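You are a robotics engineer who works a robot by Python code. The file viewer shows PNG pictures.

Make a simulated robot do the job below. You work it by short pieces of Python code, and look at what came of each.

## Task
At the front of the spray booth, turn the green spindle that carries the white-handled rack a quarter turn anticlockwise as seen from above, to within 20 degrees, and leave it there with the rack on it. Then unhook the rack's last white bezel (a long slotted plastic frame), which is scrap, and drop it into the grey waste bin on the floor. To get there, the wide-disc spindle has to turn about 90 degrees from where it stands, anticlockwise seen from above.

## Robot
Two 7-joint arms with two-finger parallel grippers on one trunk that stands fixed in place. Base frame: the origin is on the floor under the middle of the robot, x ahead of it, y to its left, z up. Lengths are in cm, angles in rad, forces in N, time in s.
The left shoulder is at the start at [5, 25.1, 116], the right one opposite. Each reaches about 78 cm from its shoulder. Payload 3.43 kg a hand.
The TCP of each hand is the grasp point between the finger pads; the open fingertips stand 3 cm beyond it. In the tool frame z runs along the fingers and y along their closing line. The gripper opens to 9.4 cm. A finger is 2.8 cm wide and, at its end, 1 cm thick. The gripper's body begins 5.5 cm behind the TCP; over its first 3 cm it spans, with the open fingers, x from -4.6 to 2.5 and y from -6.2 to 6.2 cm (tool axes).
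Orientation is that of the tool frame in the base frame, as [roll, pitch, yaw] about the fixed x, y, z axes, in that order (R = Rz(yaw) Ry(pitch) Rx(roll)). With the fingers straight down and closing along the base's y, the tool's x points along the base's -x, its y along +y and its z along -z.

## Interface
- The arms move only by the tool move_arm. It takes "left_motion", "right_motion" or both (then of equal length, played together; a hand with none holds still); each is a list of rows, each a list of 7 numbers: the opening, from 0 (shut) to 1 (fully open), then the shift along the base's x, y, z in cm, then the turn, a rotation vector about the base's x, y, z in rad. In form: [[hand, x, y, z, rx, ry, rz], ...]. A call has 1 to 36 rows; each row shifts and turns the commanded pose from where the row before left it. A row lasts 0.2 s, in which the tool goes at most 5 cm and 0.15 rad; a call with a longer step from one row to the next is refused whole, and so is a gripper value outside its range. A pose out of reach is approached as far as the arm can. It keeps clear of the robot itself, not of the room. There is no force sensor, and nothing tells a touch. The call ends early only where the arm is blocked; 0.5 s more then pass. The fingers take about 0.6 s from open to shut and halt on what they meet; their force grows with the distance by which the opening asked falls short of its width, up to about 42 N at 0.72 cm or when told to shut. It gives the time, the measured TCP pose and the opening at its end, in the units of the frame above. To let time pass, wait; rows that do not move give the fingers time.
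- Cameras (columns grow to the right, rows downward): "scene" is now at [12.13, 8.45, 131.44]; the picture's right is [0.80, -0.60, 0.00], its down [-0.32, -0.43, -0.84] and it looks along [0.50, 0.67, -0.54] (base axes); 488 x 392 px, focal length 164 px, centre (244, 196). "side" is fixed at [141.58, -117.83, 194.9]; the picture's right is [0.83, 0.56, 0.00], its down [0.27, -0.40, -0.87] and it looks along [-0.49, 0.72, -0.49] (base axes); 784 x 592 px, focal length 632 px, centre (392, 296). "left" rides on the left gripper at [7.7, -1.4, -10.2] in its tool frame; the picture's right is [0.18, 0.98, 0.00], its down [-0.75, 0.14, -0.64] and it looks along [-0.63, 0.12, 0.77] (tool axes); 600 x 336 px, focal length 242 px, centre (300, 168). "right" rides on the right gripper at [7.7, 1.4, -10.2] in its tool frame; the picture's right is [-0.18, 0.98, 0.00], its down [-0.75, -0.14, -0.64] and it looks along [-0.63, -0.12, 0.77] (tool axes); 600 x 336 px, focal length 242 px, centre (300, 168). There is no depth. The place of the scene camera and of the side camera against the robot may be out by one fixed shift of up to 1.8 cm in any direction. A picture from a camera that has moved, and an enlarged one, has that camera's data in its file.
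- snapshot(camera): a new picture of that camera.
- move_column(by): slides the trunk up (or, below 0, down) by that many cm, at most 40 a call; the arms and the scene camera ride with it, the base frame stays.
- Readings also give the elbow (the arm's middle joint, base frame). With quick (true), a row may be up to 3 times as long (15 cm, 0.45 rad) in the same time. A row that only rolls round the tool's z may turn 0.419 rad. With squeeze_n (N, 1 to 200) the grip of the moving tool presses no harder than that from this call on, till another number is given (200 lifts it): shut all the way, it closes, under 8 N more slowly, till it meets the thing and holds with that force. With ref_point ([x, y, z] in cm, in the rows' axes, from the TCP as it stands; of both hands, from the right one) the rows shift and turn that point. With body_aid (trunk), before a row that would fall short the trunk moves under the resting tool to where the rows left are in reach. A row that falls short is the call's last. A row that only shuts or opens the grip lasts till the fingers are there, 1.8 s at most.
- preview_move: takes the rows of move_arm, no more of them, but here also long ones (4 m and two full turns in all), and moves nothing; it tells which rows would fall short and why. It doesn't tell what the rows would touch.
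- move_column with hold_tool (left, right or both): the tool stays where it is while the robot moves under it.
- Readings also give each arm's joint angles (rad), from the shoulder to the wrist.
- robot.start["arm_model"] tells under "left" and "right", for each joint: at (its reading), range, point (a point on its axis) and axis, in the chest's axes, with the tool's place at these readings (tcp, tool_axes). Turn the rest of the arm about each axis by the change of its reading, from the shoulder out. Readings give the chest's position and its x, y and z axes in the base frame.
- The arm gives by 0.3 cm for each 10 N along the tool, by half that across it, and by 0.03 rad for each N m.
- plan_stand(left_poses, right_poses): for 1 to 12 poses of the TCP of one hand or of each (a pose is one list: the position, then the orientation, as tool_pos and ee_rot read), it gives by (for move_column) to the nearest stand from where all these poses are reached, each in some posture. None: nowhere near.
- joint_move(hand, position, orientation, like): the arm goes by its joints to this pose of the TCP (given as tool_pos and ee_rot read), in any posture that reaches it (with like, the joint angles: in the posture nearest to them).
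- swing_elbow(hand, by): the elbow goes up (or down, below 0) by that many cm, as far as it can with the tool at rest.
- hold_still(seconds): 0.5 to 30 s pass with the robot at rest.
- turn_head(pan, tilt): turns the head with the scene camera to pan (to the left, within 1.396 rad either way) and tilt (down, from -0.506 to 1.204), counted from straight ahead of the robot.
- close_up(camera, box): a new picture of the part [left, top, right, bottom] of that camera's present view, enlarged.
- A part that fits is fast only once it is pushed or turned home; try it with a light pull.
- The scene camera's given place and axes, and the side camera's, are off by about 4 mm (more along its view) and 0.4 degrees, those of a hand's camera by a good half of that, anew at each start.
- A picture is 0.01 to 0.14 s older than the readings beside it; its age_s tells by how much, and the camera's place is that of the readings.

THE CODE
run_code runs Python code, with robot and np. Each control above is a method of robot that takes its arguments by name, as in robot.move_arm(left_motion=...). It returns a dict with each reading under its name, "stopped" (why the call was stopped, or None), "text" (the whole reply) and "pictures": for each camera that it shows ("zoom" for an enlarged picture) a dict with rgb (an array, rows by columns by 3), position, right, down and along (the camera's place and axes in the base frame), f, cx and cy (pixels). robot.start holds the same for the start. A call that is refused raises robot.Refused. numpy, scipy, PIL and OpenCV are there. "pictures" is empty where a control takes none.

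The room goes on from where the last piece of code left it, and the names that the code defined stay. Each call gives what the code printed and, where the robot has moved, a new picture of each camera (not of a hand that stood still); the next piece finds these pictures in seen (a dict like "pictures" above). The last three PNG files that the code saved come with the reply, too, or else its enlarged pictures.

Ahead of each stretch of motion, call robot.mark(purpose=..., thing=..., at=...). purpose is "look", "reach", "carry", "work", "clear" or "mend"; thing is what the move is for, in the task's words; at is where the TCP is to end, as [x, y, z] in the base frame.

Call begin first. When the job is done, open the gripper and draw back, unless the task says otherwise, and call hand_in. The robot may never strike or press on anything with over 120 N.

Request:
begin()

```text
The code runs in /workdir/runs/start0.
time: 0.0
left_tool_pos: [47.65, 25.05, 129.31]
left_ee_rot: [-3.141, 0.003, -3.138]
left_opening: 9.4
left_joint angles: [2.365, 0.461, -1.888, 0.977, -1.007, 2.011, -2.611]
left_elbow: [24.86, 36.56, 135.36]
right_tool_pos: [36.54, -17.11, 138.62]
right_ee_rot: [3.14, 0.0, 3.141]
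right_opening: 9.39
right_joint angles: [2.85, 0.209, -2.363, 1.031, -0.389, 2.011, -2.578]
right_elbow: [14.63, -30.28, 143.77]
trunk travel left (down, up): [-37.5, 5.7]
chest position: [-0.07, -0.06, 115.99]
chest axes: [[1.0, 0.0, 0.0], [0.0, 1.0, 0.0], [0.0, 0.0, 1.0]]
head pan, tilt: [0.932, 0.572]
at 0 s; pictures: scene, right, left, side
```

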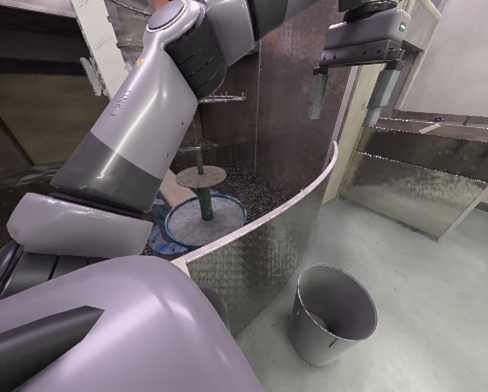

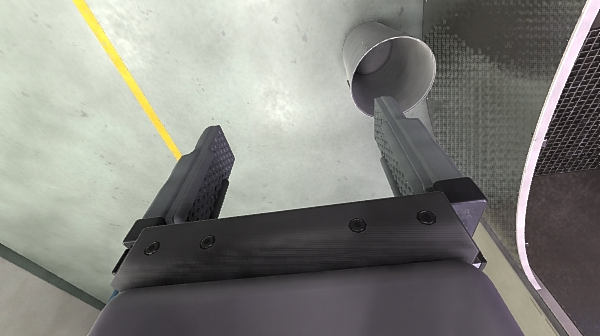

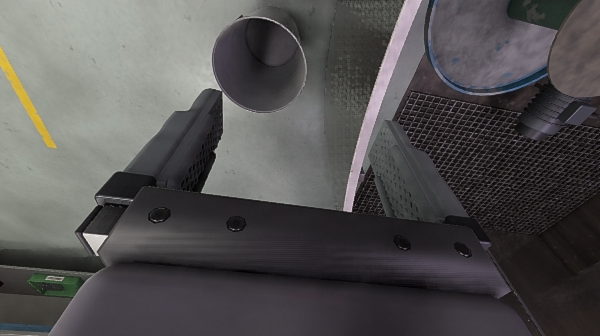

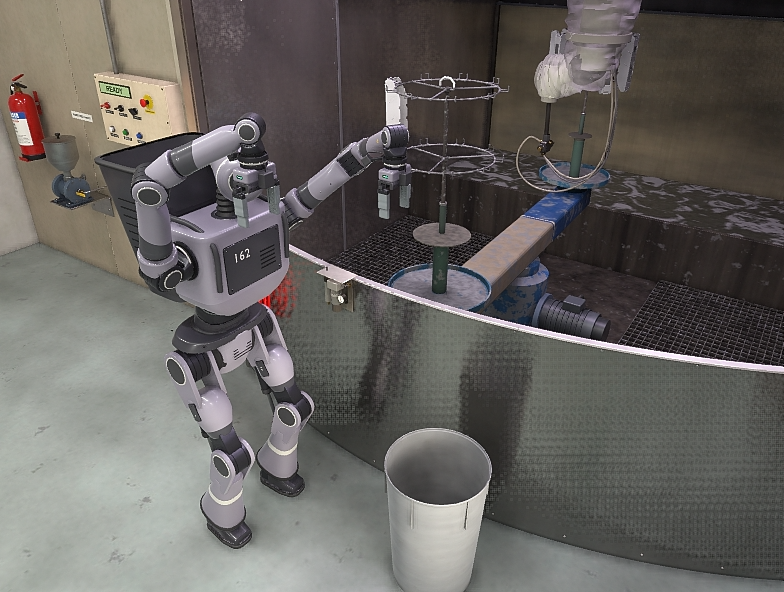

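```python
import numpy as np
from PIL import Image
print(robot.start.keys())
print(robot.start['arm_model'])
for k,v in robot.start['pictures'].items():
    print(k,{a:b for a,b in v.items() if a!='rgb'})
r=robot.close_up(camera='side',box=[360,60,530,190])
r=robot.close_up(camera='side',box=[360,170,530,320])
r=robot.close_up(camera='scene',box=[60,0,280,270])
print(r['text'])
```

```text
dict_keys(['stopped', 'text', 'time', 'left_tool_pos', 'left_ee_rot', 'left_opening', 'left_joint angles', 'left_elbow', 'right_tool_pos', 'right_ee_rot', 'right_opening', 'right_joint angles', 'right_elbow', 'trunk travel left (down, up)', 'chest position', 'chest axes', 'head pan, tilt', 'pictures', 'arm_model'])
{'left': {'at': [2.36562, 0.45989, -1.88845, 0.97651, -1.00671, 2.00992, -2.61101], 'range': [[-1.15192, 2.96706], [-0.40143, 2.56563], [-2.56563, 2.56563], [0.03491, 2.51327], [-2.86234, 2.86234], [-2.00713, 2.00713], [-3.00197, 3.00197]], 'point': [[5.0, 18.67, 0.0], [5.0, 25.11, 0.0], [10.6, 29.08, 5.71], [24.72, 36.62, 19.2], [32.37, 34.1, 24.09], [47.66, 25.15, 32.44], [47.67, 25.15, 26.94]], 'axis': [[0.0, -1.0, 0.0], [-0.7137, 0.0, 0.7004], [-0.6277, -0.4439, -0.6396], [0.5809, 0.2798, -0.7643], [-0.7808, 0.4568, -0.4262], [0.5049, 0.8632, 0.0003], [-0.0011, 0.0003, 1.0]], 'slides': [False, False, False, False, False, False, False], 'tcp': [47.68, 25.15, 13.44], 'tool_axes': [[-1.0, -0.0013, -0.0011], [-0.0013, 1.0, -0.0003], [0.0011, -0.0003, -1.0]]}, 'right': {'at': [2.85065, 0.20909, -2.36265, 1.03149, -0.38868, 2.00992, -2.57785], 'range': [[-1.15192, 2.96706], [-0.40143, 2.56563], [-2.56563, 2.56563], [0.03491, 2.51327], [-2.86234, 2.86234], [-2.00713, 2.00713], [-3.00197, 3.00197]], 'point': [[5.0, -18.67, 0.0], [5.0, -25.11, 0.0], [7.5, -26.97, 8.37], [14.8, -29.92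, 27.76], [21.58, -26.53, 33.36], [36.56, -17.06, 41.7], [36.57, -17.06, 36.2]], 'axis': [[0.0, -1.0, 0.0], [0.958, 0.0, -0.2868], [0.2805, -0.2075, 0.9371], [-0.6307, 0.6961, 0.343], [0.7649, 0.4831, 0.426], [-0.5341, 0.8454, 0.0001], [0.0007, 0.0006, -1.0]], 'slides': [False, False, False, False, False, False, False], 'tcp': [36.58, -17.05, 22.7], 'tool_axes': [[-1.0, 0.0003, -0.0007], [0.0003, 1.0, 0.0006], [0.0007, 0.0006, -1.0]]}}
scene {'position': array([ 12.13,   8.45, 131.44]), 'right': array([ 0.8024, -0.5967,  0.    ]), 'down': array([-0.3234, -0.4349, -0.8404]), 'along': array([ 0.5015,  0.6743, -0.542 ]), 'f': 163.5, 'cx': 244.0, 'cy': 196.0, 'age_s': 0.032}
right {'position': array([ 28.76, -15.63, 148.9 ]), 'right': array([1.848e-01, 9.828e-01, 8.000e-04]), 'down': array([ 0.7528, -0.1421,  0.6427]), 'along': array([ 0.6317, -0.1181, -0.7661]), 'f': 242.3, 'cx': 300.0, 'cy': 168.0, 'age_s': 0.015}
left {'position': array([ 40.  ,  23.51, 139.59]), 'right': array([-1.848e-01,  9.828e-01, -5.000e-04]), 'down': array([0.7536, 0.142 , 0.6418]), 'along': array([ 0.6308,  0.1182, -0.7668]), 'f': 242.3, 'cx': 300.0, 'cy': 168.0, 'age_s': 0.025}
side {'position': array([ 141.58, -117.83,  194.9 ]), 'right': array([0.829 , 0.5592, 0.    ]), 'down': array([ 0.2726, -0.4042, -0.8731]), 'along': array([-0.4882,  0.7238, -0.4875]), 'f': 631.6, 'cx': 392.0, 'cy': 296.0, 'age_s': 0.045}
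1.45 times; it has an f, cx and cy of its own
at 0 s; pictures: 002_zoom.png, 003_zoom.png, 004_zoom.png
```

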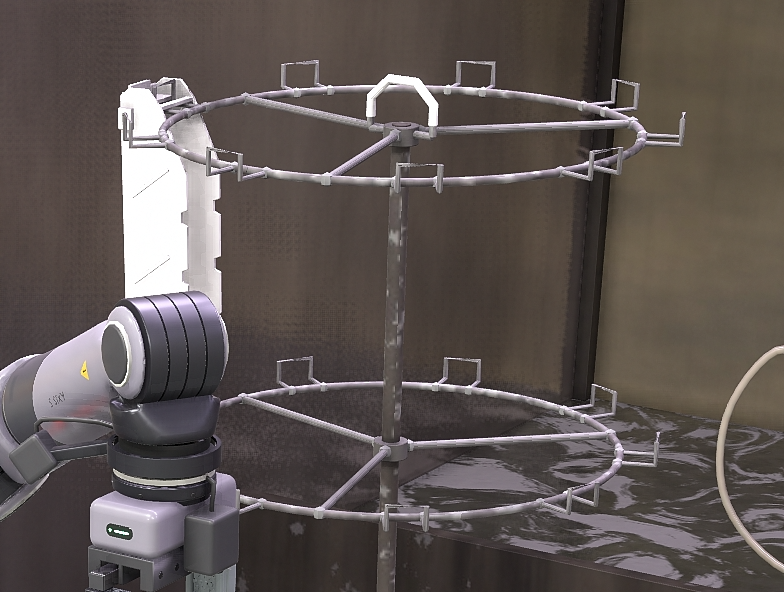

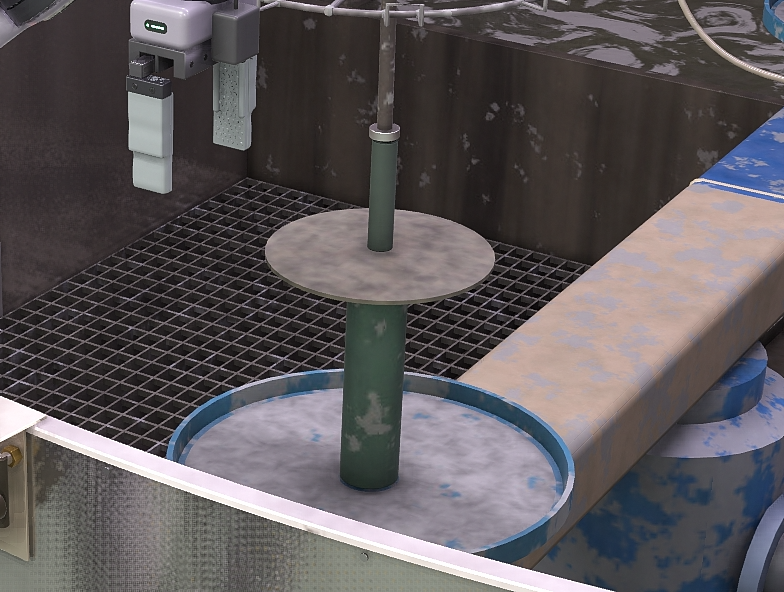

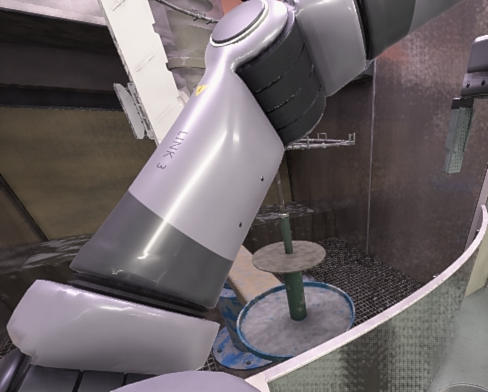

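```python
import cv2
from scipy.spatial.transform import Rotation as Rot
np.set_printoptions(precision=2,suppress=True,linewidth=160)
def ray(c,u,v):
    d=np.array(c['along'])+(u-c['cx'])/c['f']*np.array(c['right'])+(v-c['cy'])/c['f']*np.array(c['down'])
    return np.array(c['position'],float),d/np.linalg.norm(d)
def proj(c,P):
    P=np.array(P,float)-c['position']
    z=P@c['along']
    return np.stack([c['cx']+c['f']*(P@c['right'])/z,c['cy']+c['f']*(P@c['down'])/z],-1)
def tri(*obs):
    A=np.zeros((3,3));b=np.zeros(3);rs=[]
    for c,u,v in obs:
        o,d=ray(c,u,v);M=np.eye(3)-np.outer(d,d);A+=M;b+=M@o;rs.append((o,M))
    p=np.linalg.solve(A,b)
    return p,[round(float(np.linalg.norm(M@(p-o))),2) for o,M in rs]
def onz(c,u,v,z):
    o,d=ray(c,u,v);return o+d*(z-o[2])/d[2]
def zoom(cam,box):
    return robot.close_up(camera=cam,box=box)['pictures']['zoom']
def save(c,name,s=1):
    im=Image.fromarray(c['rgb'] if isinstance(c,dict) else c)
    if s!=1: im=im.resize((int(im.width*s),int(im.height*s)),Image.LANCZOS)
    im.save(name)
S0=robot.start['pictures']
zs_top=zoom('side',[360,60,530,190])
zs_low=zoom('side',[360,170,530,320])
zc1=zoom('scene',[150,150,260,260])
zc2=zoom('scene',[60,0,180,120])
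zl=zoom('left',[400,0,600,150])
save(zc1,'a.png',2);save(zc2,'b.png',2);save(zl,'c.png',1.5)
```

```text
at 0 s; pictures: a.png, b.png, c.png
```

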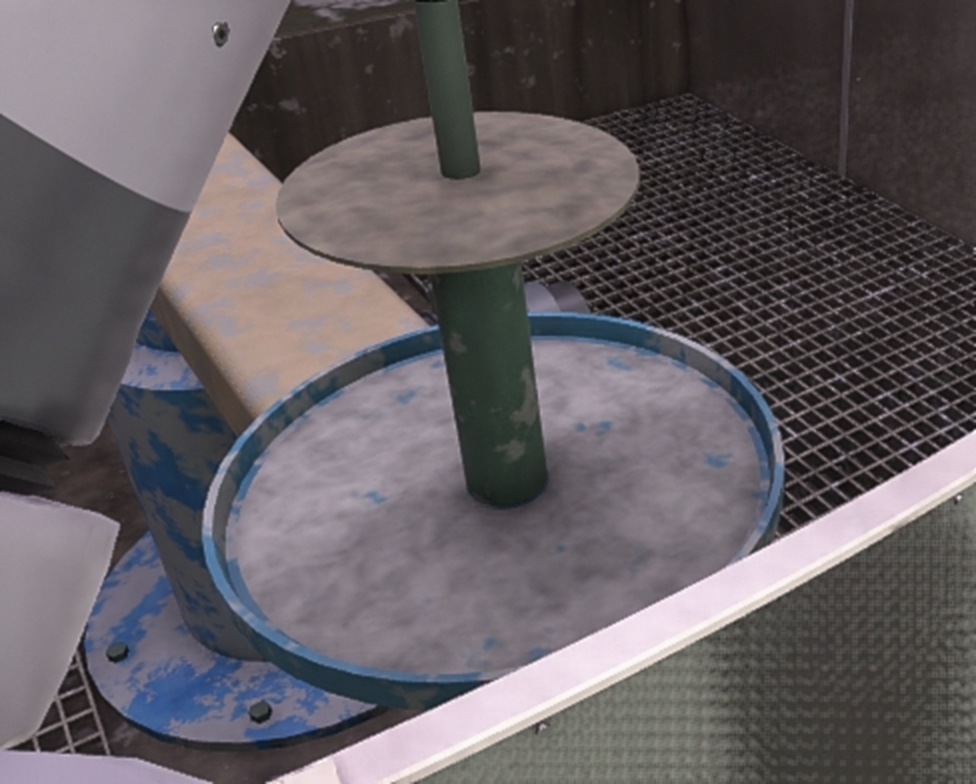

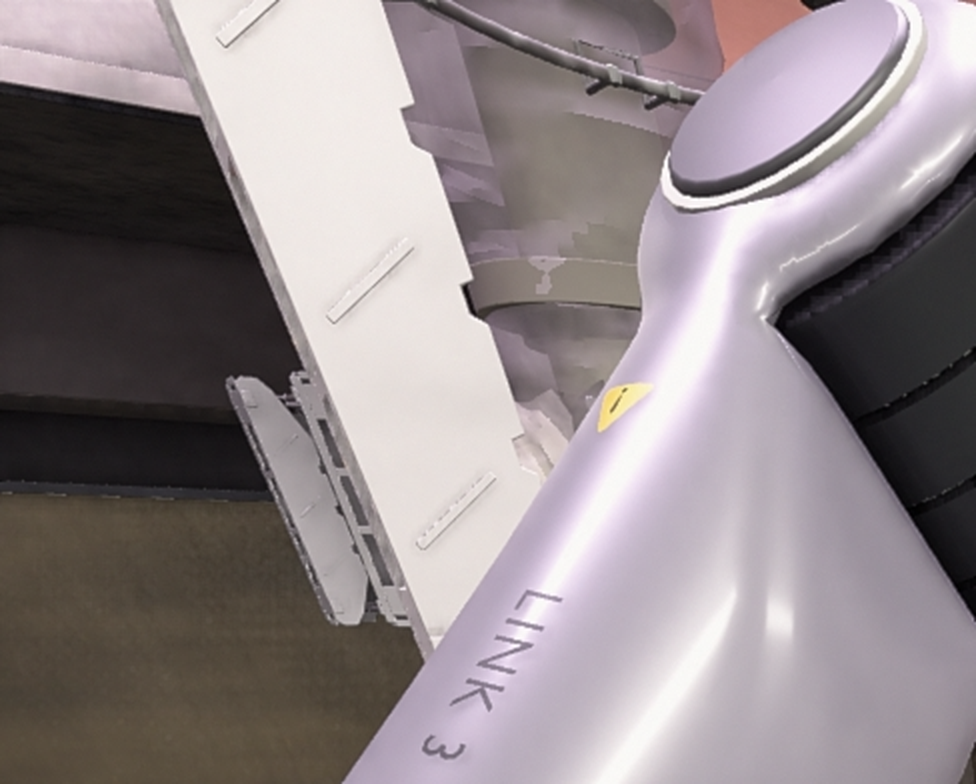

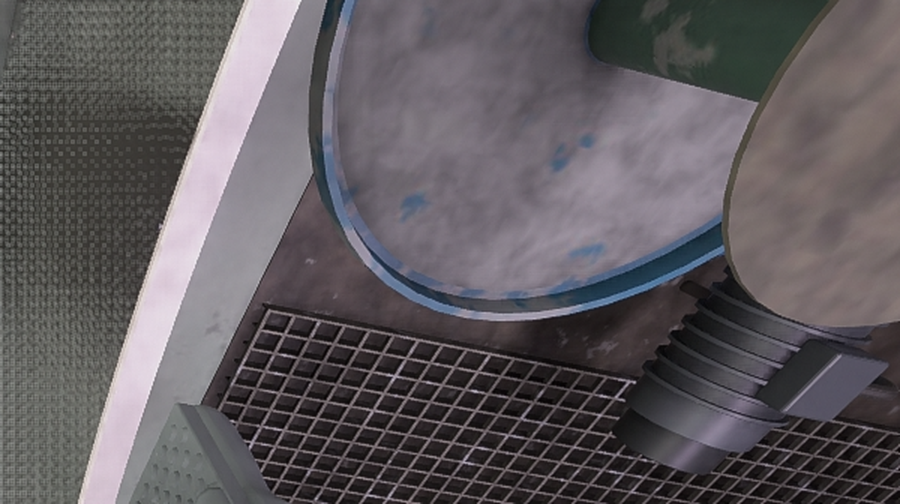

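```python
p,e=tri((zs_low,380,247),(zc1,461/2,173/2));print('disc centre',p,e)
pb,e=tri((zs_low,369,479),(zc1,507/2,486/2));print('base',pb,e)
zd=p[2]
for (u,v) in [(265,254),(495,259),(380,209),(380,301)]:
    q=onz(zs_low,u,v,zd);print(q,np.linalg.norm((q-p)[:2]))
for (u,v) in [(277,205),(640,175),(500,112),(430,268)]:
    q=onz(zc1,u/2,v/2,zd);print(q,np.linalg.norm((q-p)[:2]))
def onaxis(c,u,v,xy):
    o,d=ray(c,u,v);t=((np.array(xy)-o[:2])@d[:2])/(d[:2]@d[:2]);return o+d*t
for n,c,u,v in [('collar',zs_low,384,131),('lowhub',zs_top,390,446),('tophub',zs_top,401,131),('handle top',zs_top,402,77)]:
    print(n,onaxis(c,u,v,p[:2]))
# bin
print(S0['side']['rgb'].shape)
zb=zoom('side',[370,410,510,592])
zb2=zoom('scene',[280,255,390,375])
save(zb,'a.png');save(zb2,'b.png',1.5)
```

```text
disc centre [ 35.98  71.86 100.91] [0.18, 0.18]
base [35.81 71.85 76.01] [0.14, 0.14]
[ 27.69  64.81 100.91] 10.886263615247461
[ 46.1   75.83 100.91] 10.87315179846904
[ 31.15  80.3  100.91] 9.72813351174671
[ 41.9   61.71 100.91] 11.754699113024039
[ 25.52  73.79 100.91] 10.630751333980493
[ 44.45  64.71 100.91] 11.083420702774745
[ 42.02  78.85 100.91] 9.23429368956486
[ 29.68  61.61 100.91] 12.033122347687513
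collar [ 35.94  71.84 112.65]
lowhub [ 35.85  71.79 129.39]
tophub [ 35.72  71.72 152.8 ]
handle top [ 35.65  71.67 156.57]
(592, 784, 3)
at 0 s; pictures: a.png, b.png
```

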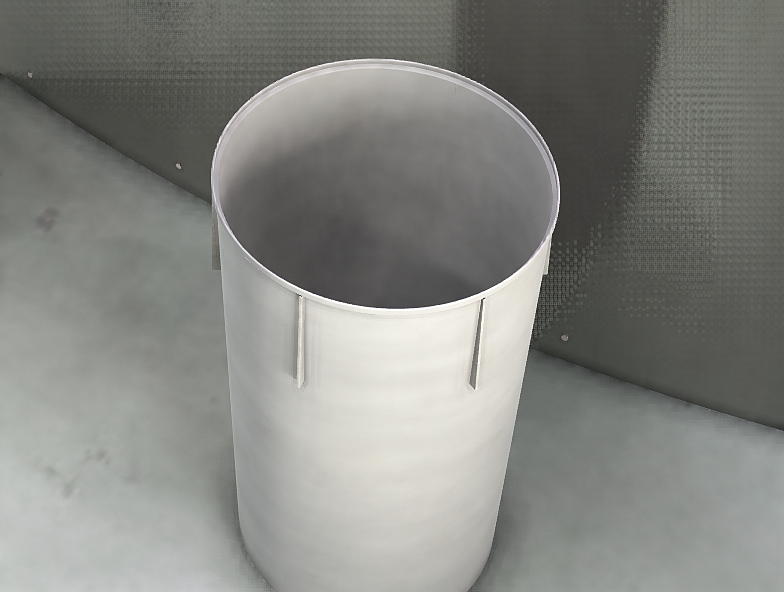

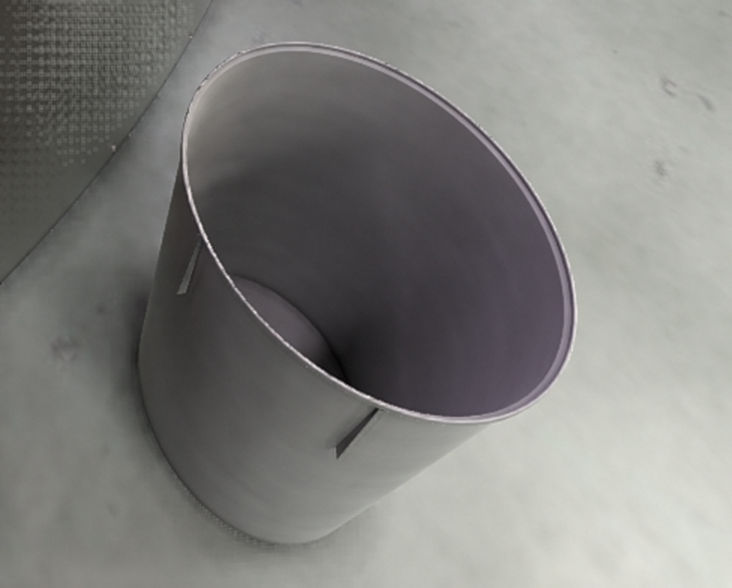

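```python
from scipy.optimize import least_squares
def fitcirc(obs,x0,fix=None):
    def res(x):
        x=np.array(x)
        if fix:
            for k,v in fix.items(): x[k]=v
        out=[]
        for c,pts in obs:
            for u,v in pts:
                q=onz(c,u,v,x[2]);out.append(np.linalg.norm(q[:2]-x[:2])-x[3])
        return np.array(out)
    s=least_squares(res,x0);x=s.x
    if fix:
        for k,v in fix.items(): x[k]=v
    return x,np.round(s.fun,2)
print('bin',fitcirc([(zb,[(211,175),(560,193),(380,59),(390,311),(300,294),(483,297),(250,100),(515,105)]),
 (zb2,[(u/1.5,v/1.5) for u,v in [(182,150),(295,42),(577,315),(470,423),(380,406),(203,240),(450,105)]]),
 (S0['left'],[(212,62),(307,65),(262,113),(255,16)]),(S0['right'],[(351,85),(436,66),(398,36)])],[60,10,55,15]))
print('disc',fitcirc([(zs_low,[(265,254),(495,259),(380,209),(380,301)]),(zc1,[(u/2,v/2) for u,v in [(277,205),(640,175),(500,112),(430,268)]]),(zl,[(u/1.5,v/1.5) for u,v in [(728,200),(760,105),(835,5),(760,298),(850,325)]])],[36,72,100,11]))
print('tray',fitcirc([(zs_low,[(168,455),(575,478),(330,371),(450,380)]),(zc1,[(u/2,v/2) for u,v in [(204,535),(783,455),(580,313),(400,681)]])],[36,72,79,20]))
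print('topring',fitcirc([(zs_top,[(163,135),(642,135),(400,88),(380,182),(327,179),(247,98)])],[36,72,153,19],{0:35.8,1:71.8}))
print('lowring',fitcirc([(zs_top,[(620,455),(380,385),(390,518),(320,514),(247,398)])],[36,72,129,19],{0:35.8,1:71.8}))
z1=zoom('side',[375,65,425,115]);save(z1,'a.png')
z2=zoom('side',[425,65,475,105]);save(z2,'b.png')
z3=zoom('side',[470,65,520,105]);save(z3,'c.png')
```

```text
bin (array([70.45, 14.58, 49.95, 16.9 ]), array([ 0.61, -0.38,  0.33,  0.03,  0.6 ,  0.11,  0.58,  0.01,  0.25, -0.12, -0.07,  0.13,  0.28,  0.43, -0.73, -0.05, -0.02,  0.81, -0.95, -0.49,  0.09,
       -1.43]))
disc (array([ 36.34,  71.59, 100.47,  10.98]), array([-0.05, -0.34,  0.23, -0.61,  0.09, -0.48, -0.7 ,  0.24,  0.44,  0.21, -0.42,  0.64,  0.76]))
tray (array([35.9 , 71.88, 78.28, 20.01]), array([-0.04,  0.03,  0.04,  0.1 , -0.09,  0.01, -0.12,  0.07]))
topring (array([ 35.8 ,  71.8 , 152.72,  17.17]), array([ 0.31,  0.16, -0.05, -0.14, -0.09, -0.18]))
lowring (array([ 35.8 ,  71.8 , 129.27,  17.24]), array([ 0.3 , -0.01, -0.16,  0.03, -0.16]))
at 0 s; pictures: a.png, b.png, c.png
```

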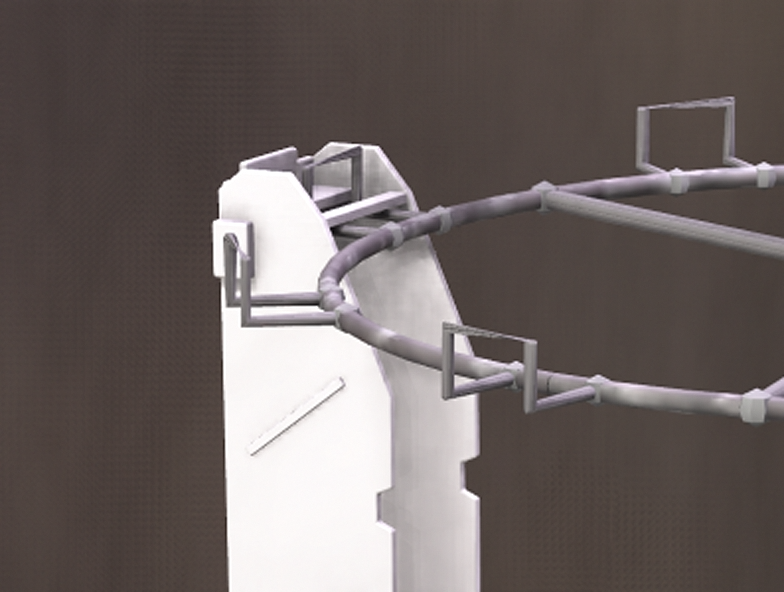

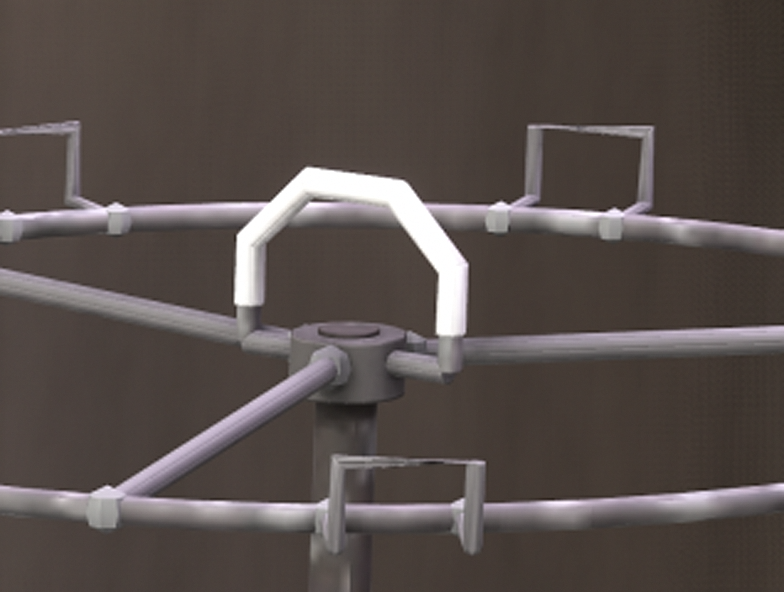

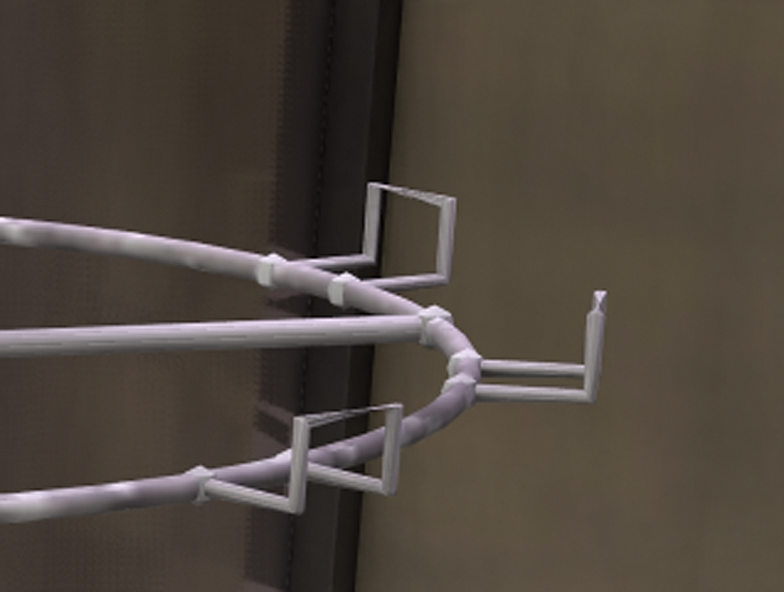

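```python
C=np.array([35.85,71.8])
def pol(q): 
    d=q[:2]-C;return np.array([np.linalg.norm(d),np.degrees(np.arctan2(d[1],d[0]))%360,q[2]])
for c,u,v in [(z1,395,235),(z1,443,218),(z1,330,296),(z1,345,317),(z1,515,375),(z1,598,388),(z1,678,181),(z1,765,176),(z1,545,196),(z1,755,405),(z2,500,218),(z2,612,224),(z3,272,269),(z3,343,290),(z3,465,365),(z3,459,387),(z3,200,483),(z3,433,323)]:
    print((u,v),pol(onz(c,u,v,152.72)))
print('hook corner',pol(onz(z3,592,397,152.72)),pol(onz(z1,532,411,152.72)),pol(onz(z1,450,395,152.72)))
q=onz(z1,532,411,152.72);print(onaxis(z1,531,341,q[:2]))
za=zoom('side',[370,150,430,225]);save(za,'a.png')
zw=zoom('side',[280,230,400,330]);save(zw,'b.png')
zf=zoom('scene',[290,30,420,140]);save(zf,'c.png',1.5)
```

```text
(395, 235) [ 17.09 189.6  152.72]
(443, 218) [ 17.08 179.84 152.72]
(330, 296) [ 17.55 219.28 152.72]
(345, 317) [ 17.64 228.64 152.72]
(515, 375) [ 17.38 257.58 152.72]
(598, 388) [ 17.15 266.5  152.72]
(678, 181) [ 16.83 148.73 152.72]
(765, 176) [ 16.67 139.32 152.72]
(545, 196) [ 17.03 164.53 152.72]
(755, 405) [ 16.94 281.8  152.72]
(500, 218) [ 17.01 107.8  152.72]
(612, 224) [ 17.22  98.73 152.72]
(272, 269) [ 17.54  68.83 152.72]
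(343, 290) [ 17.41  59.54 152.72]
(465, 365) [ 17.28  30.49 152.72]
(459, 387) [ 17.11  22.33 152.72]
(200, 483) [ 16.6  340.19 152.72]
(433, 323) [ 17.61  46.01 152.72]
hook corner [ 20.05  20.92 152.72] [ 20.49 267.24 152.72] [ 20.38 259.2  152.72]
[ 34.82  51.31 154.49]
at 0 s; pictures: a.png, b.png, c.png
```

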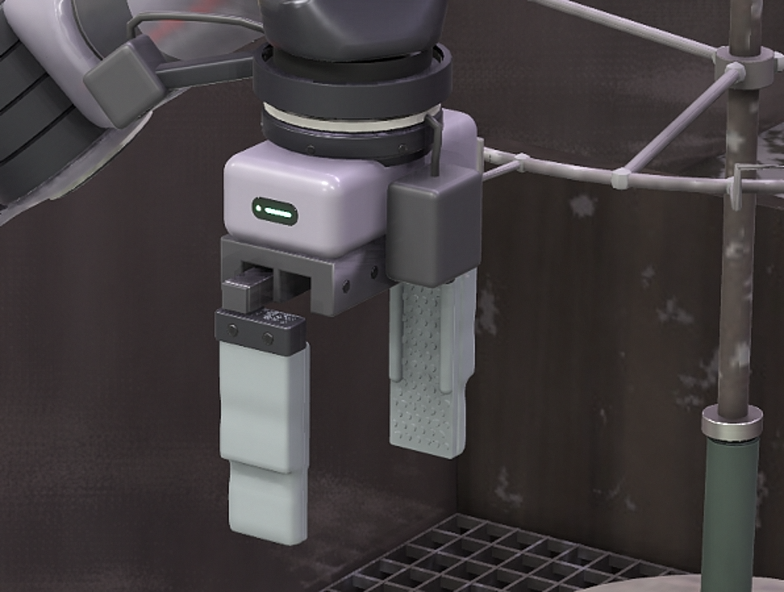

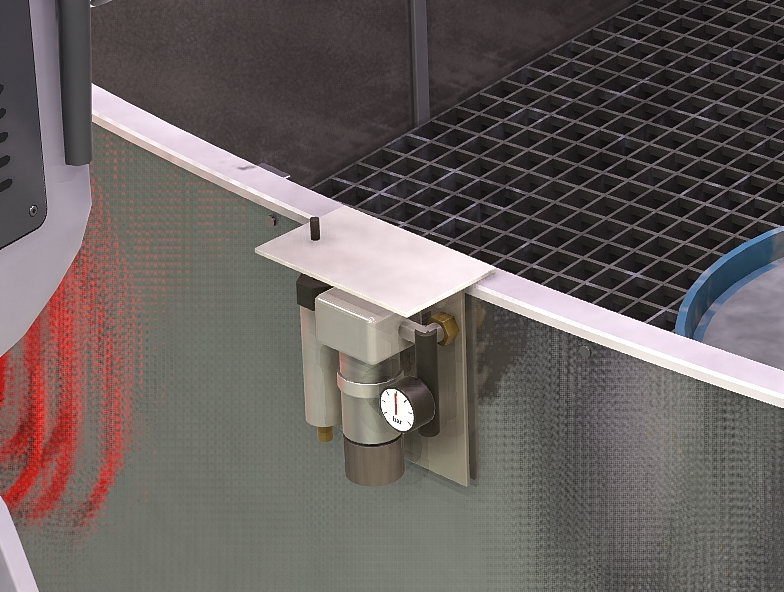

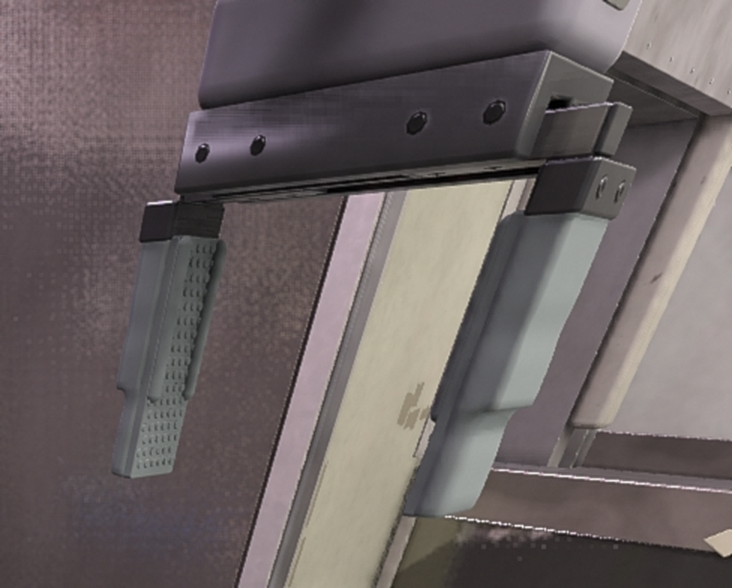

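```python
T=np.array(robot.start['left_tool_pos'])
pf,e=tri((za,422,453),(zf,151/1.5,475/1.5));print(pf,e,'true',T+[0,4.7,-3], 'err',pf-(T+[0,4.7,-3]))
pn,e=tri((za,263,538),(zf,459/1.5,515/1.5));print(pn,e,'true',T+[0,-5.7,-3],'err',pn-(T+[0,-5.7,-3]))
# wall
pw,e=tri((zw,494,270),(S0['scene'],186,262));print('plate corner',pw,e)
for zz in (88,90,92):
    print(zz,[onz(S0['side'],u,v,zz)[:2] for u,v in [(295,249),(355,277),(450,309),(600,346),(780,368)]])
    print(zz,[onz(S0['scene'],u,v,zz)[:2] for u,v in [(190,257),(250,228),(300,197),(330,167)]])
    print(zz,[onz(S0['left'],u,v,zz)[:2] for u,v in [(412,2),(375,100),(349,205)]])
# bezel
q,e=tri((z1,250,452),(zc2,222/2,42/2));print('rib1 low end?',q,e)
q,e=tri((z1,380,495),(zc2,402/2,108/2));print('notch1 top?',q,e)
```

```text
[ 46.26  29.69 126.63] [0.17, 0.17] true [ 47.65  29.75 126.31] err [-1.39 -0.06  0.32]
[ 46.3   19.09 126.72] [0.26, 0.26] true [ 47.65  19.35 126.31] err [-1.35 -0.26  0.41]
plate corner [16.67 43.69 88.95] [0.84, 0.84]
88 [array([-19.28,  51.17]), array([15.27, 45.15]), array([55.62, 44.34]), array([104.4,  50.4]), array([151.07,  68.14])]
88 [array([18.01, 44.46]), array([40.88, 43.33]), array([73.61, 45.55]), array([120.57,  56.82])]
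88 [array([41.24, 43.83]), array([59.73, 44.35]), array([94.64, 49.63])]
90 [array([-16.27,  48.01]), array([17.64, 42.1 ]), array([57.23, 41.31]), array([105.09,  47.25]), array([150.9 ,  64.66])]
90 [array([17.74, 42.8 ]), array([39.56, 41.73]), array([70.78, 43.84]), array([115.58,  54.6 ])]
90 [array([41.2 , 43.04]), array([58.96, 43.54]), array([92.53, 48.62])]
92 [array([-13.26,  44.85]), array([20.  , 39.05]), array([58.84, 38.28]), array([105.79,  44.11]), array([150.72,  61.18])]
92 [array([17.47, 41.14]), array([38.24, 40.12]), array([67.95, 42.13]), array([110.59,  52.37])]
92 [array([41.15, 42.25]), array([58.2 , 42.73]), array([90.41, 47.6 ])]
rib1 low end? [ 14.37  68.36 146.07] [0.09, 0.09]
notch1 top? [ 18.78  68.63 145.34] [0.06, 0.06]
at 0 s; pictures: none, as the robot has not moved
```

```python
SH=np.array([1.37,0.15,-0.37])
def fixc(c):
    c=dict(c);c['position']=np.array(c['position'])+SH;return c
AX=np.array([37.2,71.95])
M=robot.start['arm_model']['left']
q0=np.array(M['at']);PT=np.array(M['point']);AXS=np.array(M['axis']);AXS/=np.linalg.norm(AXS,axis=1)[:,None]
RNG=np.array(M['range']);TCP0=np.array(M['tcp']);R0=np.array(M['tool_axes']).T
chest=np.array(robot.start['chest position'])
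def fk(q,ch=None):
    ch=chest if ch is None else ch
    R=np.eye(3);t=np.zeros(3);pts=[]
    for i in range(7):
        pts.append(R@PT[i]+t+ch)
        Ri=Rot.from_rotvec(AXS[i]*(q[i]-q0[i])).as_matrix()
        t=t+R@(PT[i]-Ri@PT[i]);R=R@Ri
    return R@TCP0+t+ch,R@R0,np.array(pts)
def toolR(head,pitch=0,roll=0):
    # head: heading deg, pitch: deg down, roll 0 = camera up
    h,pp=np.radians([head,pitch])
    z=np.array([np.cos(h)*np.cos(pp),np.sin(h)*np.cos(pp),-np.sin(pp)])
    x=np.array([np.cos(h)*np.sin(pp),np.sin(h)*np.sin(pp),np.cos(pp)])
    R=np.stack([x,np.cross(z,x),z],1)
    return R@Rot.from_rotvec([0,0,np.radians(roll)]).as_matrix()
def ik(P,R,qi,ch=None,w=0.3,el=None):
    def res(q):
        p,r,pts=fk(q,ch)
        o=[(p-P),30*Rot.from_matrix(r@R.T).as_rotvec(),w*(q-qi)]
        if el is not None:o.append(0.03*(pts[3]-el))
        return np.concatenate(o)
    s=least_squares(res,np.clip(qi,RNG[:,0]+.021,RNG[:,1]-.021),bounds=(RNG[:,0]+.02,RNG[:,1]-.02))
    return s.x,np.linalg.norm(s.fun[:6])
print(fk(q0))
def rows_between(P0,Ra,P1,Rb,g,n=None):
    rv=Rot.from_matrix(Rb@Ra.T).as_rotvec();d=np.array(P1)-P0
    n=n or int(np.ceil(max(np.linalg.norm(d)/4.5,np.linalg.norm(rv)/0.14,1)))
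    return [[g,*(d/n),*(rv/n)] for _ in range(n)]
Rs=Rot.from_euler('xyz',robot.start['left_ee_rot']).as_matrix()
rows=rows_between(T,Rs,[30,55,112],toolR(50,25,180),1)
r=robot.preview_move(left_motion=rows);print(r)
# bezel extent along outer edge
for u,v in [(160,0),(430,660)]:
    print(onaxis(fixc(zc2),u/2,v/2,[14.2,68.3]))
```

```text
(array([ 47.61,  25.09, 129.43]), array([[-1., -0.,  0.],
       [-0.,  1., -0.],
       [-0., -0., -1.]]), array([[  4.93,  18.61, 115.99],
       [  4.93,  25.05, 115.99],
       [ 10.53,  29.02, 121.7 ],
       [ 24.65,  36.56, 135.19],
       [ 32.3 ,  34.04, 140.08],
       [ 47.59,  25.09, 148.43],
       [ 47.6 ,  25.09, 142.93]]))
{'stopped': None, 'text': 'every row is in reach', 'every row is in reach': '', 'pictures': {}}
[ 14.62  68.29 146.24]
[ 15.08  68.28 128.79]
at 0 s; pictures: scene, side
```

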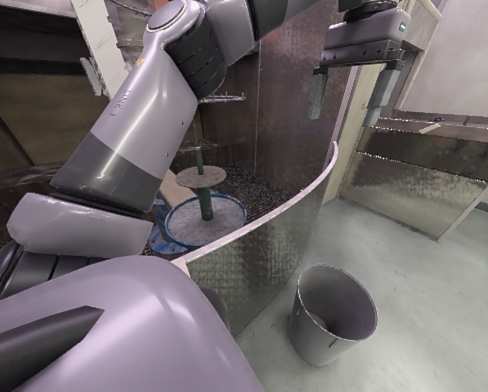

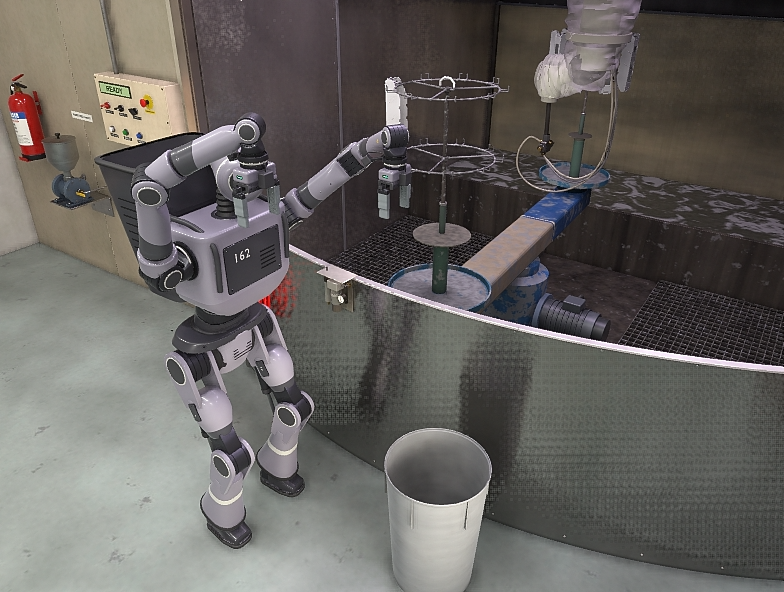

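```python
for zz in (130,127,124,121,118,115): print(zz,proj(fixc(za),[[15,68.4,zz],[20,68.4,zz],[20,73,zz]]).round(0).tolist())
def sim(path,qi,ch=None,show=1):
    out=[]
    for i,(P,R) in enumerate(path):
        for k in range(3): qi,e=ik(np.array(P,float),R,qi,ch)
        p,r,pts=fk(qi,ch);out.append(qi)
        if i%show==0 or i==len(path)-1: print(i,'P',np.array(P).round(1),'q',qi,'el',pts[3].round(0),'wr',pts[5].round(0),'e %.2f'%e)
    return out
def seg(P0,Ra,P1,Rb,n):
    rv=Rot.from_matrix(Rb@Ra.T).as_rotvec()
    return [(np.array(P0)+(np.array(P1)-P0)*t,Rot.from_rotvec(rv*t).as_matrix()@Ra) for t in np.arange(1,n+1)/n]
for name,h0,pit,roll in [('cam under',15,20,180),('cam up',15,0,0),('cam up',25,5,0)]:
    print(name)
    G=np.array([*AX,108]);Rg=toolR(h0,pit,roll);Pre=G-9*Rg[:,2]
    path=seg(T,Rs,Pre,Rg,20)+seg(Pre,Rg,G,Rg,4)+[(G,toolR(h0+a,pit,roll)) for a in np.arange(1,13)*7.5]
    o=sim(path,q0,show=4)
```

```text
130 [[285.0, -20.0], [376.0, -2.0], [431.0, -26.0]]
127 [[285.0, 44.0], [376.0, 62.0], [430.0, 38.0]]
124 [[286.0, 108.0], [375.0, 126.0], [430.0, 101.0]]
121 [[286.0, 170.0], [375.0, 189.0], [429.0, 164.0]]
118 [[286.0, 232.0], [375.0, 252.0], [429.0, 225.0]]
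115 [[286.0, 293.0], [374.0, 313.0], [428.0, 286.0]]
cam under
0 P [ 46.7  27.3 128.4] q [ 2.4   0.58 -1.89  1.15 -1.05  1.94 -2.57] el [ 23.  40. 135.] wr [ 46.  27. 147.] e 0.00
4 P [ 43.   36.2 124.8] q [ 2.52  1.01 -1.93  1.62 -1.27  1.78 -2.51] el [ 16.  49. 130.] wr [ 37.  35. 143.] e 0.00
8 P [ 39.3  45.2 121.1] q [ 2.61  1.43 -1.92  1.9  -1.55  1.72 -2.61] el [  9.  54. 121.] wr [ 29.  43. 137.] e 0.00
12 P [ 35.5  54.1 117.5] q [ 2.64  1.85 -1.86  2.01 -1.79  1.62 -2.88] el [  2.  54. 110.] wr [ 22.  51. 131.] e 0.00
16 P [ 31.8  63.1 113.8] q [ 1.41  2.21 -1.25  2.   -1.57  0.66 -2.98] el [-11.  50. 119.] wr [ 17.  57. 123.] e 2.12
20 P [ 31.1  70.3 110.3] q [ 1.15  2.22 -1.43  1.86 -1.57  0.07 -2.98] el [-10.  50. 123.] wr [ 15.  62. 116.] e 4.05
24 P [ 37.2  72.  108. ] q [ 1.16  2.   -1.41  1.63 -1.57  0.13 -2.98] el [ -5.  53. 120.] wr [ 21.  65. 114.] e 0.08
28 P [ 37.2  72.  108. ] q [ 1.74  1.89 -1.74  1.82 -2.74  0.91 -1.87] el [ -2.  54. 114.] wr [ 26.  58. 114.] e 0.00
32 P [ 37.2  72.  108. ] q [ 1.73  1.6  -1.77  1.69 -2.8   1.52 -1.54] el [  6.  55. 116.] wr [ 35.  54. 114.] e 0.00
35 P [ 37.2  72.  108. ] q [ 1.7   1.36 -1.78  1.4  -2.72  1.82 -1.39] el [ 13.  54. 117.] wr [ 42.  55. 115.] e 0.00
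cam up
0 P [ 46.7  27.3 128.2] q [ 2.43  0.5  -2.01  1.09 -1.02  1.99 -2.74] el [ 23.  38. 136.] wr [ 47.  25. 147.] e 0.00
4 P [ 42.9  36.2 124. ] q [ 2.52  0.76 -2.09  1.66 -1.38  1.99 -2.98] el [ 19.  44. 134.] wr [ 40.  26. 139.] e 2.51
8 P [ 39.   45.1 119.7] q [ 2.74  0.81 -2.55  2.25 -1.78  1.83 -2.98] el [ 15.  46. 135.] wr [ 32.  25. 126.] e 8.94
12 P [ 35.2  54.  115.5] q [ 2.5   0.8  -2.55  2.49 -2.12  1.99 -2.98] el [ 19.  46. 132.] wr [ 27.  23. 117.] e 18.30
16 P [ 31.4  62.9 111.2] q [ 2.34  0.53 -2.55  2.49 -2.08  1.99 -2.98] el [ 25.  39. 133.] wr [ 26.  19. 113.] e 33.65
20 P [ 30.7  70.2 108. ] q [ 2.25  0.24 -2.55  2.49 -1.94  1.99 -2.98] el [ 29.  31. 133.] wr [ 24.  16. 109.] e 46.19
24 P [ 37.2  72.  108. ] q [ 2.27  0.35 -2.55  2.49 -1.99  1.99 -2.98] el [ 28.  34. 133.] wr [ 25.  17. 110.] e 45.84
28 P [ 37.2  72.  108. ] q [ 2.29  0.43 -2.55  2.49 -1.8   1.99 -2.98] el [ 27.  37. 133.] wr [ 26.  18. 111.] e 40.73
32 P [ 37.2  72.  108. ] q [ 1.32  1.02 -2.55  1.13 -2.84  1.71 -2.98] el [ 21.  50. 110.] wr [34. 55. 85.] e 26.98
35 P [ 37.2  72.  108. ] q [ 1.55  1.04 -2.55  1.46 -2.5   1.99 -2.98] el [ 21.  50. 114.] wr [37. 46. 90.] e 27.42
cam up
0 P [ 46.7  27.2 128.3] q [ 2.43  0.49 -2.02  1.07 -1.    1.99 -2.74] el [ 23.  37. 136.] wr [ 47.  25. 147.] e 0.00
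4 P [ 43.   35.8 124.2] q [ 2.52  0.73 -2.11  1.62 -1.32  1.99 -2.98] el [ 19.  44. 134.] wr [ 41.  26. 140.] e 2.89
8 P [ 39.3  44.4 120.1] q [ 2.74  0.78 -2.55  2.2  -1.67  1.82 -2.98] el [ 15.  45. 136.] wr [ 33.  25. 127.] e 9.67
12 P [ 35.6  53.1 116. ] q [ 2.53  0.78 -2.55  2.49 -2.    1.99 -2.98] el [ 19.  45. 133.] wr [ 27.  22. 117.] e 17.35
16 P [ 31.9  61.7 111.9] q [ 2.34  0.53 -2.55  2.49 -1.99  1.99 -2.98] el [ 25.  39. 133.] wr [ 26.  19. 112.] e 30.84
20 P [ 31.1  69.1 108.6] q [ 2.23  0.29 -2.55  2.49 -1.89  1.99 -2.98] el [ 29.  32. 132.] wr [ 24.  16. 109.] e 42.81
24 P [ 37.2  72.  108. ] q [ 2.24  0.41 -2.55  2.49 -1.96  1.99 -2.98] el [ 28.  36. 132.] wr [ 25.  17. 110.] e 43.67
28 P [ 37.2  72.  108. ] q [ 2.28  0.52 -2.55  2.49 -1.78  1.99 -2.98] el [ 26.  39. 132.] wr [ 26.  19. 111.] e 39.13
32 P [ 37.2  72.  108. ] q [ 1.43  1.1  -2.55  1.35 -2.84  1.78 -2.98] el [ 19.  51. 112.] wr [33. 52. 87.] e 27.91
35 P [ 37.2  72.  108. ] q [ 1.67  1.02 -2.55  1.51 -2.28  1.99 -2.98] el [ 22.  50. 116.] wr [39. 45. 94.] e 27.54
at 0 s; pictures: none, as the robot has not moved
```

```python
zfar=zoom('side',[520,10,660,200]);save(zfar,'a.png')
zfar2=zoom('scene',[70,45,130,105]);save(zfar2,'b.png',1.5)
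zc3=zoom('scene',[180,70,260,150]);save(zc3,'c.png',1.5)
```

```text
at 0 s; pictures: a.png, b.png, c.png
```

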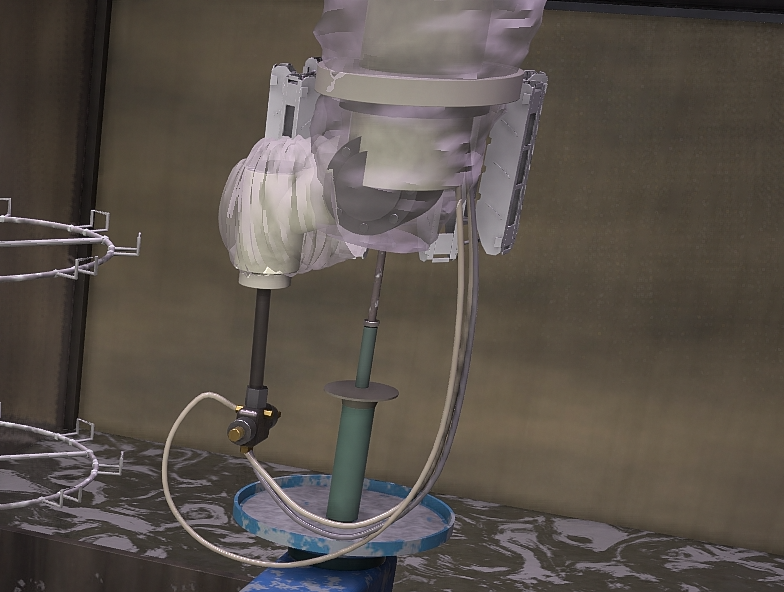

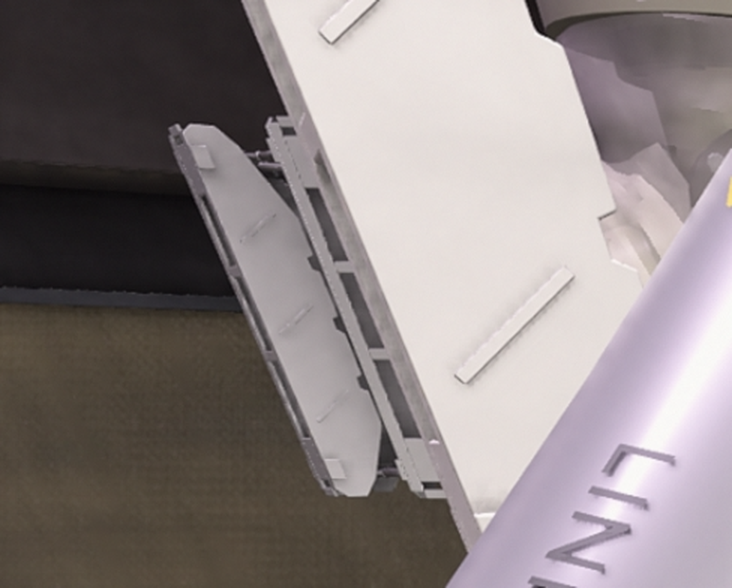

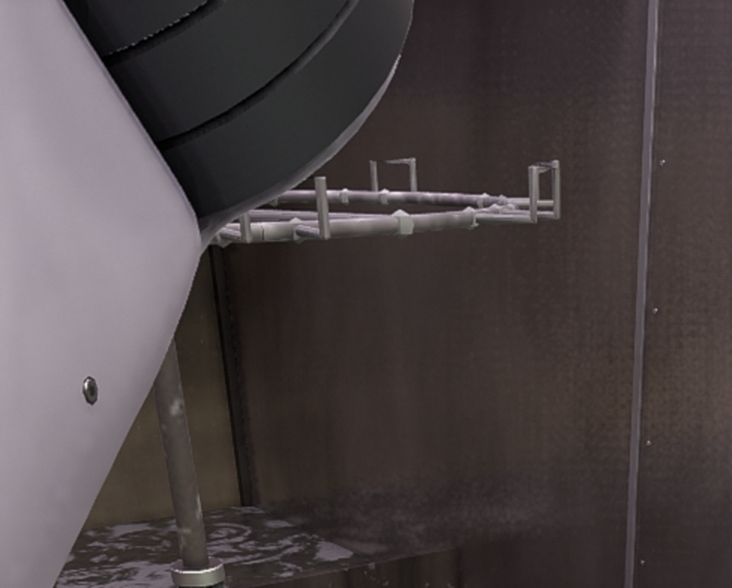

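```python
def rz(a): return Rot.from_rotvec([0,0,np.radians(a)]).as_matrix()
def disc_pose(phi,h,roll,r=9.3,z=100.3):
    return np.array([AX[0]+r*np.cos(np.radians(phi)),AX[1]+r*np.sin(np.radians(phi)),z]),toolR(h,0,roll)
for roll in (90,-90):
    print('disc roll',roll, 'tool x',toolR(10,0,roll)[:,0])
    G,Rg=disc_pose(220,12,roll);Pre=G-6*Rg[:,2]+[0,-2,0]
    Mid=np.array([36,48,108.]);Rm=toolR(30,30,roll*1.3)
    path=seg(T,Rs,Mid,Rm,12)+seg(Mid,Rm,Pre,Rg,8)+seg(Pre,Rg,G,Rg,4)+[disc_pose(220+a,12+a,roll) for a in np.arange(1,13)*7.5]
    o=sim(path,q0,show=4)
for zz in (90,100,110,120):
    print(zz,[onz(fixc(S0['side']),u,v,zz)[:2] for u,v in [(95,158),(197,133)]])
zbk=zoom('side',[60,100,260,320]);save(zbk,'a.png')
```

```text
disc roll 90 tool x [ 0.17 -0.98  0.  ]
0 P [ 46.7  27.  127.5] q [ 2.41  0.62 -1.9   1.22 -1.04  1.87 -2.43] el [ 22.  41. 134.] wr [ 45.  27. 146.] e 0.00
4 P [ 42.8  34.6 120.4] q [ 2.54  1.16 -1.98  1.9  -1.38  1.56 -1.82] el [ 13.  52. 127.] wr [ 34.  34. 137.] e 0.00
8 P [ 38.9  42.3 113.3] q [ 2.52  1.67 -2.04  2.34 -1.97  1.49 -1.34] el [  5.  55. 115.] wr [ 26.  38. 126.] e 0.00
12 P [ 34.5  49.8 107. ] q [ 2.38  2.21 -2.11  2.49 -2.52  1.22 -1.17] el [ -6.  50. 103.] wr [ 19.  42. 116.] e 0.01
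16 P [ 28.6  57.2 103.2] q [ 1.95  2.55 -1.99  2.25 -2.14  0.27 -1.51] el [-17.  43. 107.] wr [ 11.  52. 107.] e 0.00
20 P [ 25.7  63.5 100.3] q [ 1.61  2.36 -2.12  1.87 -2.23 -0.53 -1.17] el [-15.  47. 114.] wr [  7.  60. 100.] e 0.00
24 P [ 30.9  65.1 100.3] q [ 2.05  2.38 -2.2   1.87 -2.18 -0.16 -1.37] el [-13.  47. 106.] wr [ 13.  59. 100.] e 0.00
28 P [ 35.2  62.9 100.3] q [ 2.7   2.55 -2.25  2.01 -2.84  0.63 -1.1 ] el [-4. 43. 94.] wr [ 20.  54. 105.] e 7.82
32 P [ 40.   63.1 100.3] q [ 2.92  2.55 -2.2   1.96 -2.84  0.91 -1.2 ] el [ 1. 43. 93.] wr [ 21.  56. 108.] e 20.65
35 P [ 43.2  64.8 100.3] q [ 1.57  1.   -2.14  1.26 -2.73  1.92  0.58] el [ 22.  49. 115.] wr [ 47.  46. 100.] e 0.00
disc roll -90 tool x [-0.17  0.98  0.  ]
0 P [ 46.7  27.  127.5] q [ 2.4   0.57 -1.9   1.19 -1.08  1.94 -2.6 ] el [ 23.  40. 135.] wr [ 45.  26. 146.] e 0.00
4 P [ 42.8  34.6 120.4] q [ 2.49  0.98 -1.98  1.84 -1.45  1.76 -2.63] el [ 17.  49. 130.] wr [ 37.  29. 138.] e 0.00
8 P [ 38.9  42.3 113.3] q [ 2.52  1.48 -2.1   2.32 -2.01  1.67 -2.83] el [  8.  55. 119.] wr [ 28.  35. 127.] e 0.00
12 P [ 34.5  49.8 107. ] q [ 1.49  2.06 -1.55  2.49 -2.64  0.97 -2.98] el [ -7.  52. 117.] wr [ 20.  42. 115.] e 0.31
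16 P [ 28.6  57.2 103.2] q [ 1.21  2.39 -1.52  2.3  -2.84  0.25 -2.98] el [-14.  47. 123.] wr [ 13.  51. 114.] e 7.95
20 P [ 25.7  63.5 100.3] q [ 1.14  2.38 -1.52  1.96 -2.84 -0.21 -2.98] el [-13.  47. 124.] wr [ 10.  61. 115.] e 16.59
24 P [ 30.9  65.1 100.3] q [ 1.07  2.21 -1.43  1.95 -2.84  0.09 -2.98] el [ -9.  50. 124.] wr [ 16.  59. 114.] e 15.24
28 P [ 35.2  62.9 100.3] q [-1.02  2.55 -0.43  2.02 -2.84  1.58 -1.48] el [ 26.  42. 127.] wr [26. 46. 98.] e 5.00
32 P [ 40.   63.1 100.3] q [-1.01  2.55 -0.19  1.77 -2.37  1.48 -1.85] el [ 27.  42. 127.] wr [ 37.  44. 100.] e 0.00
35 P [ 43.2  64.8 100.3] q [-1.13  2.55  0.    1.37 -1.99  1.55 -2.18] el [ 28.  42. 125.] wr [ 46.  46. 102.] e 2.00
90 [array([-187.33,   75.77]), array([-181.79,  143.66])]
100 [array([-155.73,   57.26]), array([-150.73,  118.66])]
110 [array([-124.14,   38.76]), array([-119.66,   93.65])]
120 [array([-92.54,  20.25]), array([-88.59,  68.65])]
at 0 s; pictures: a.png
```

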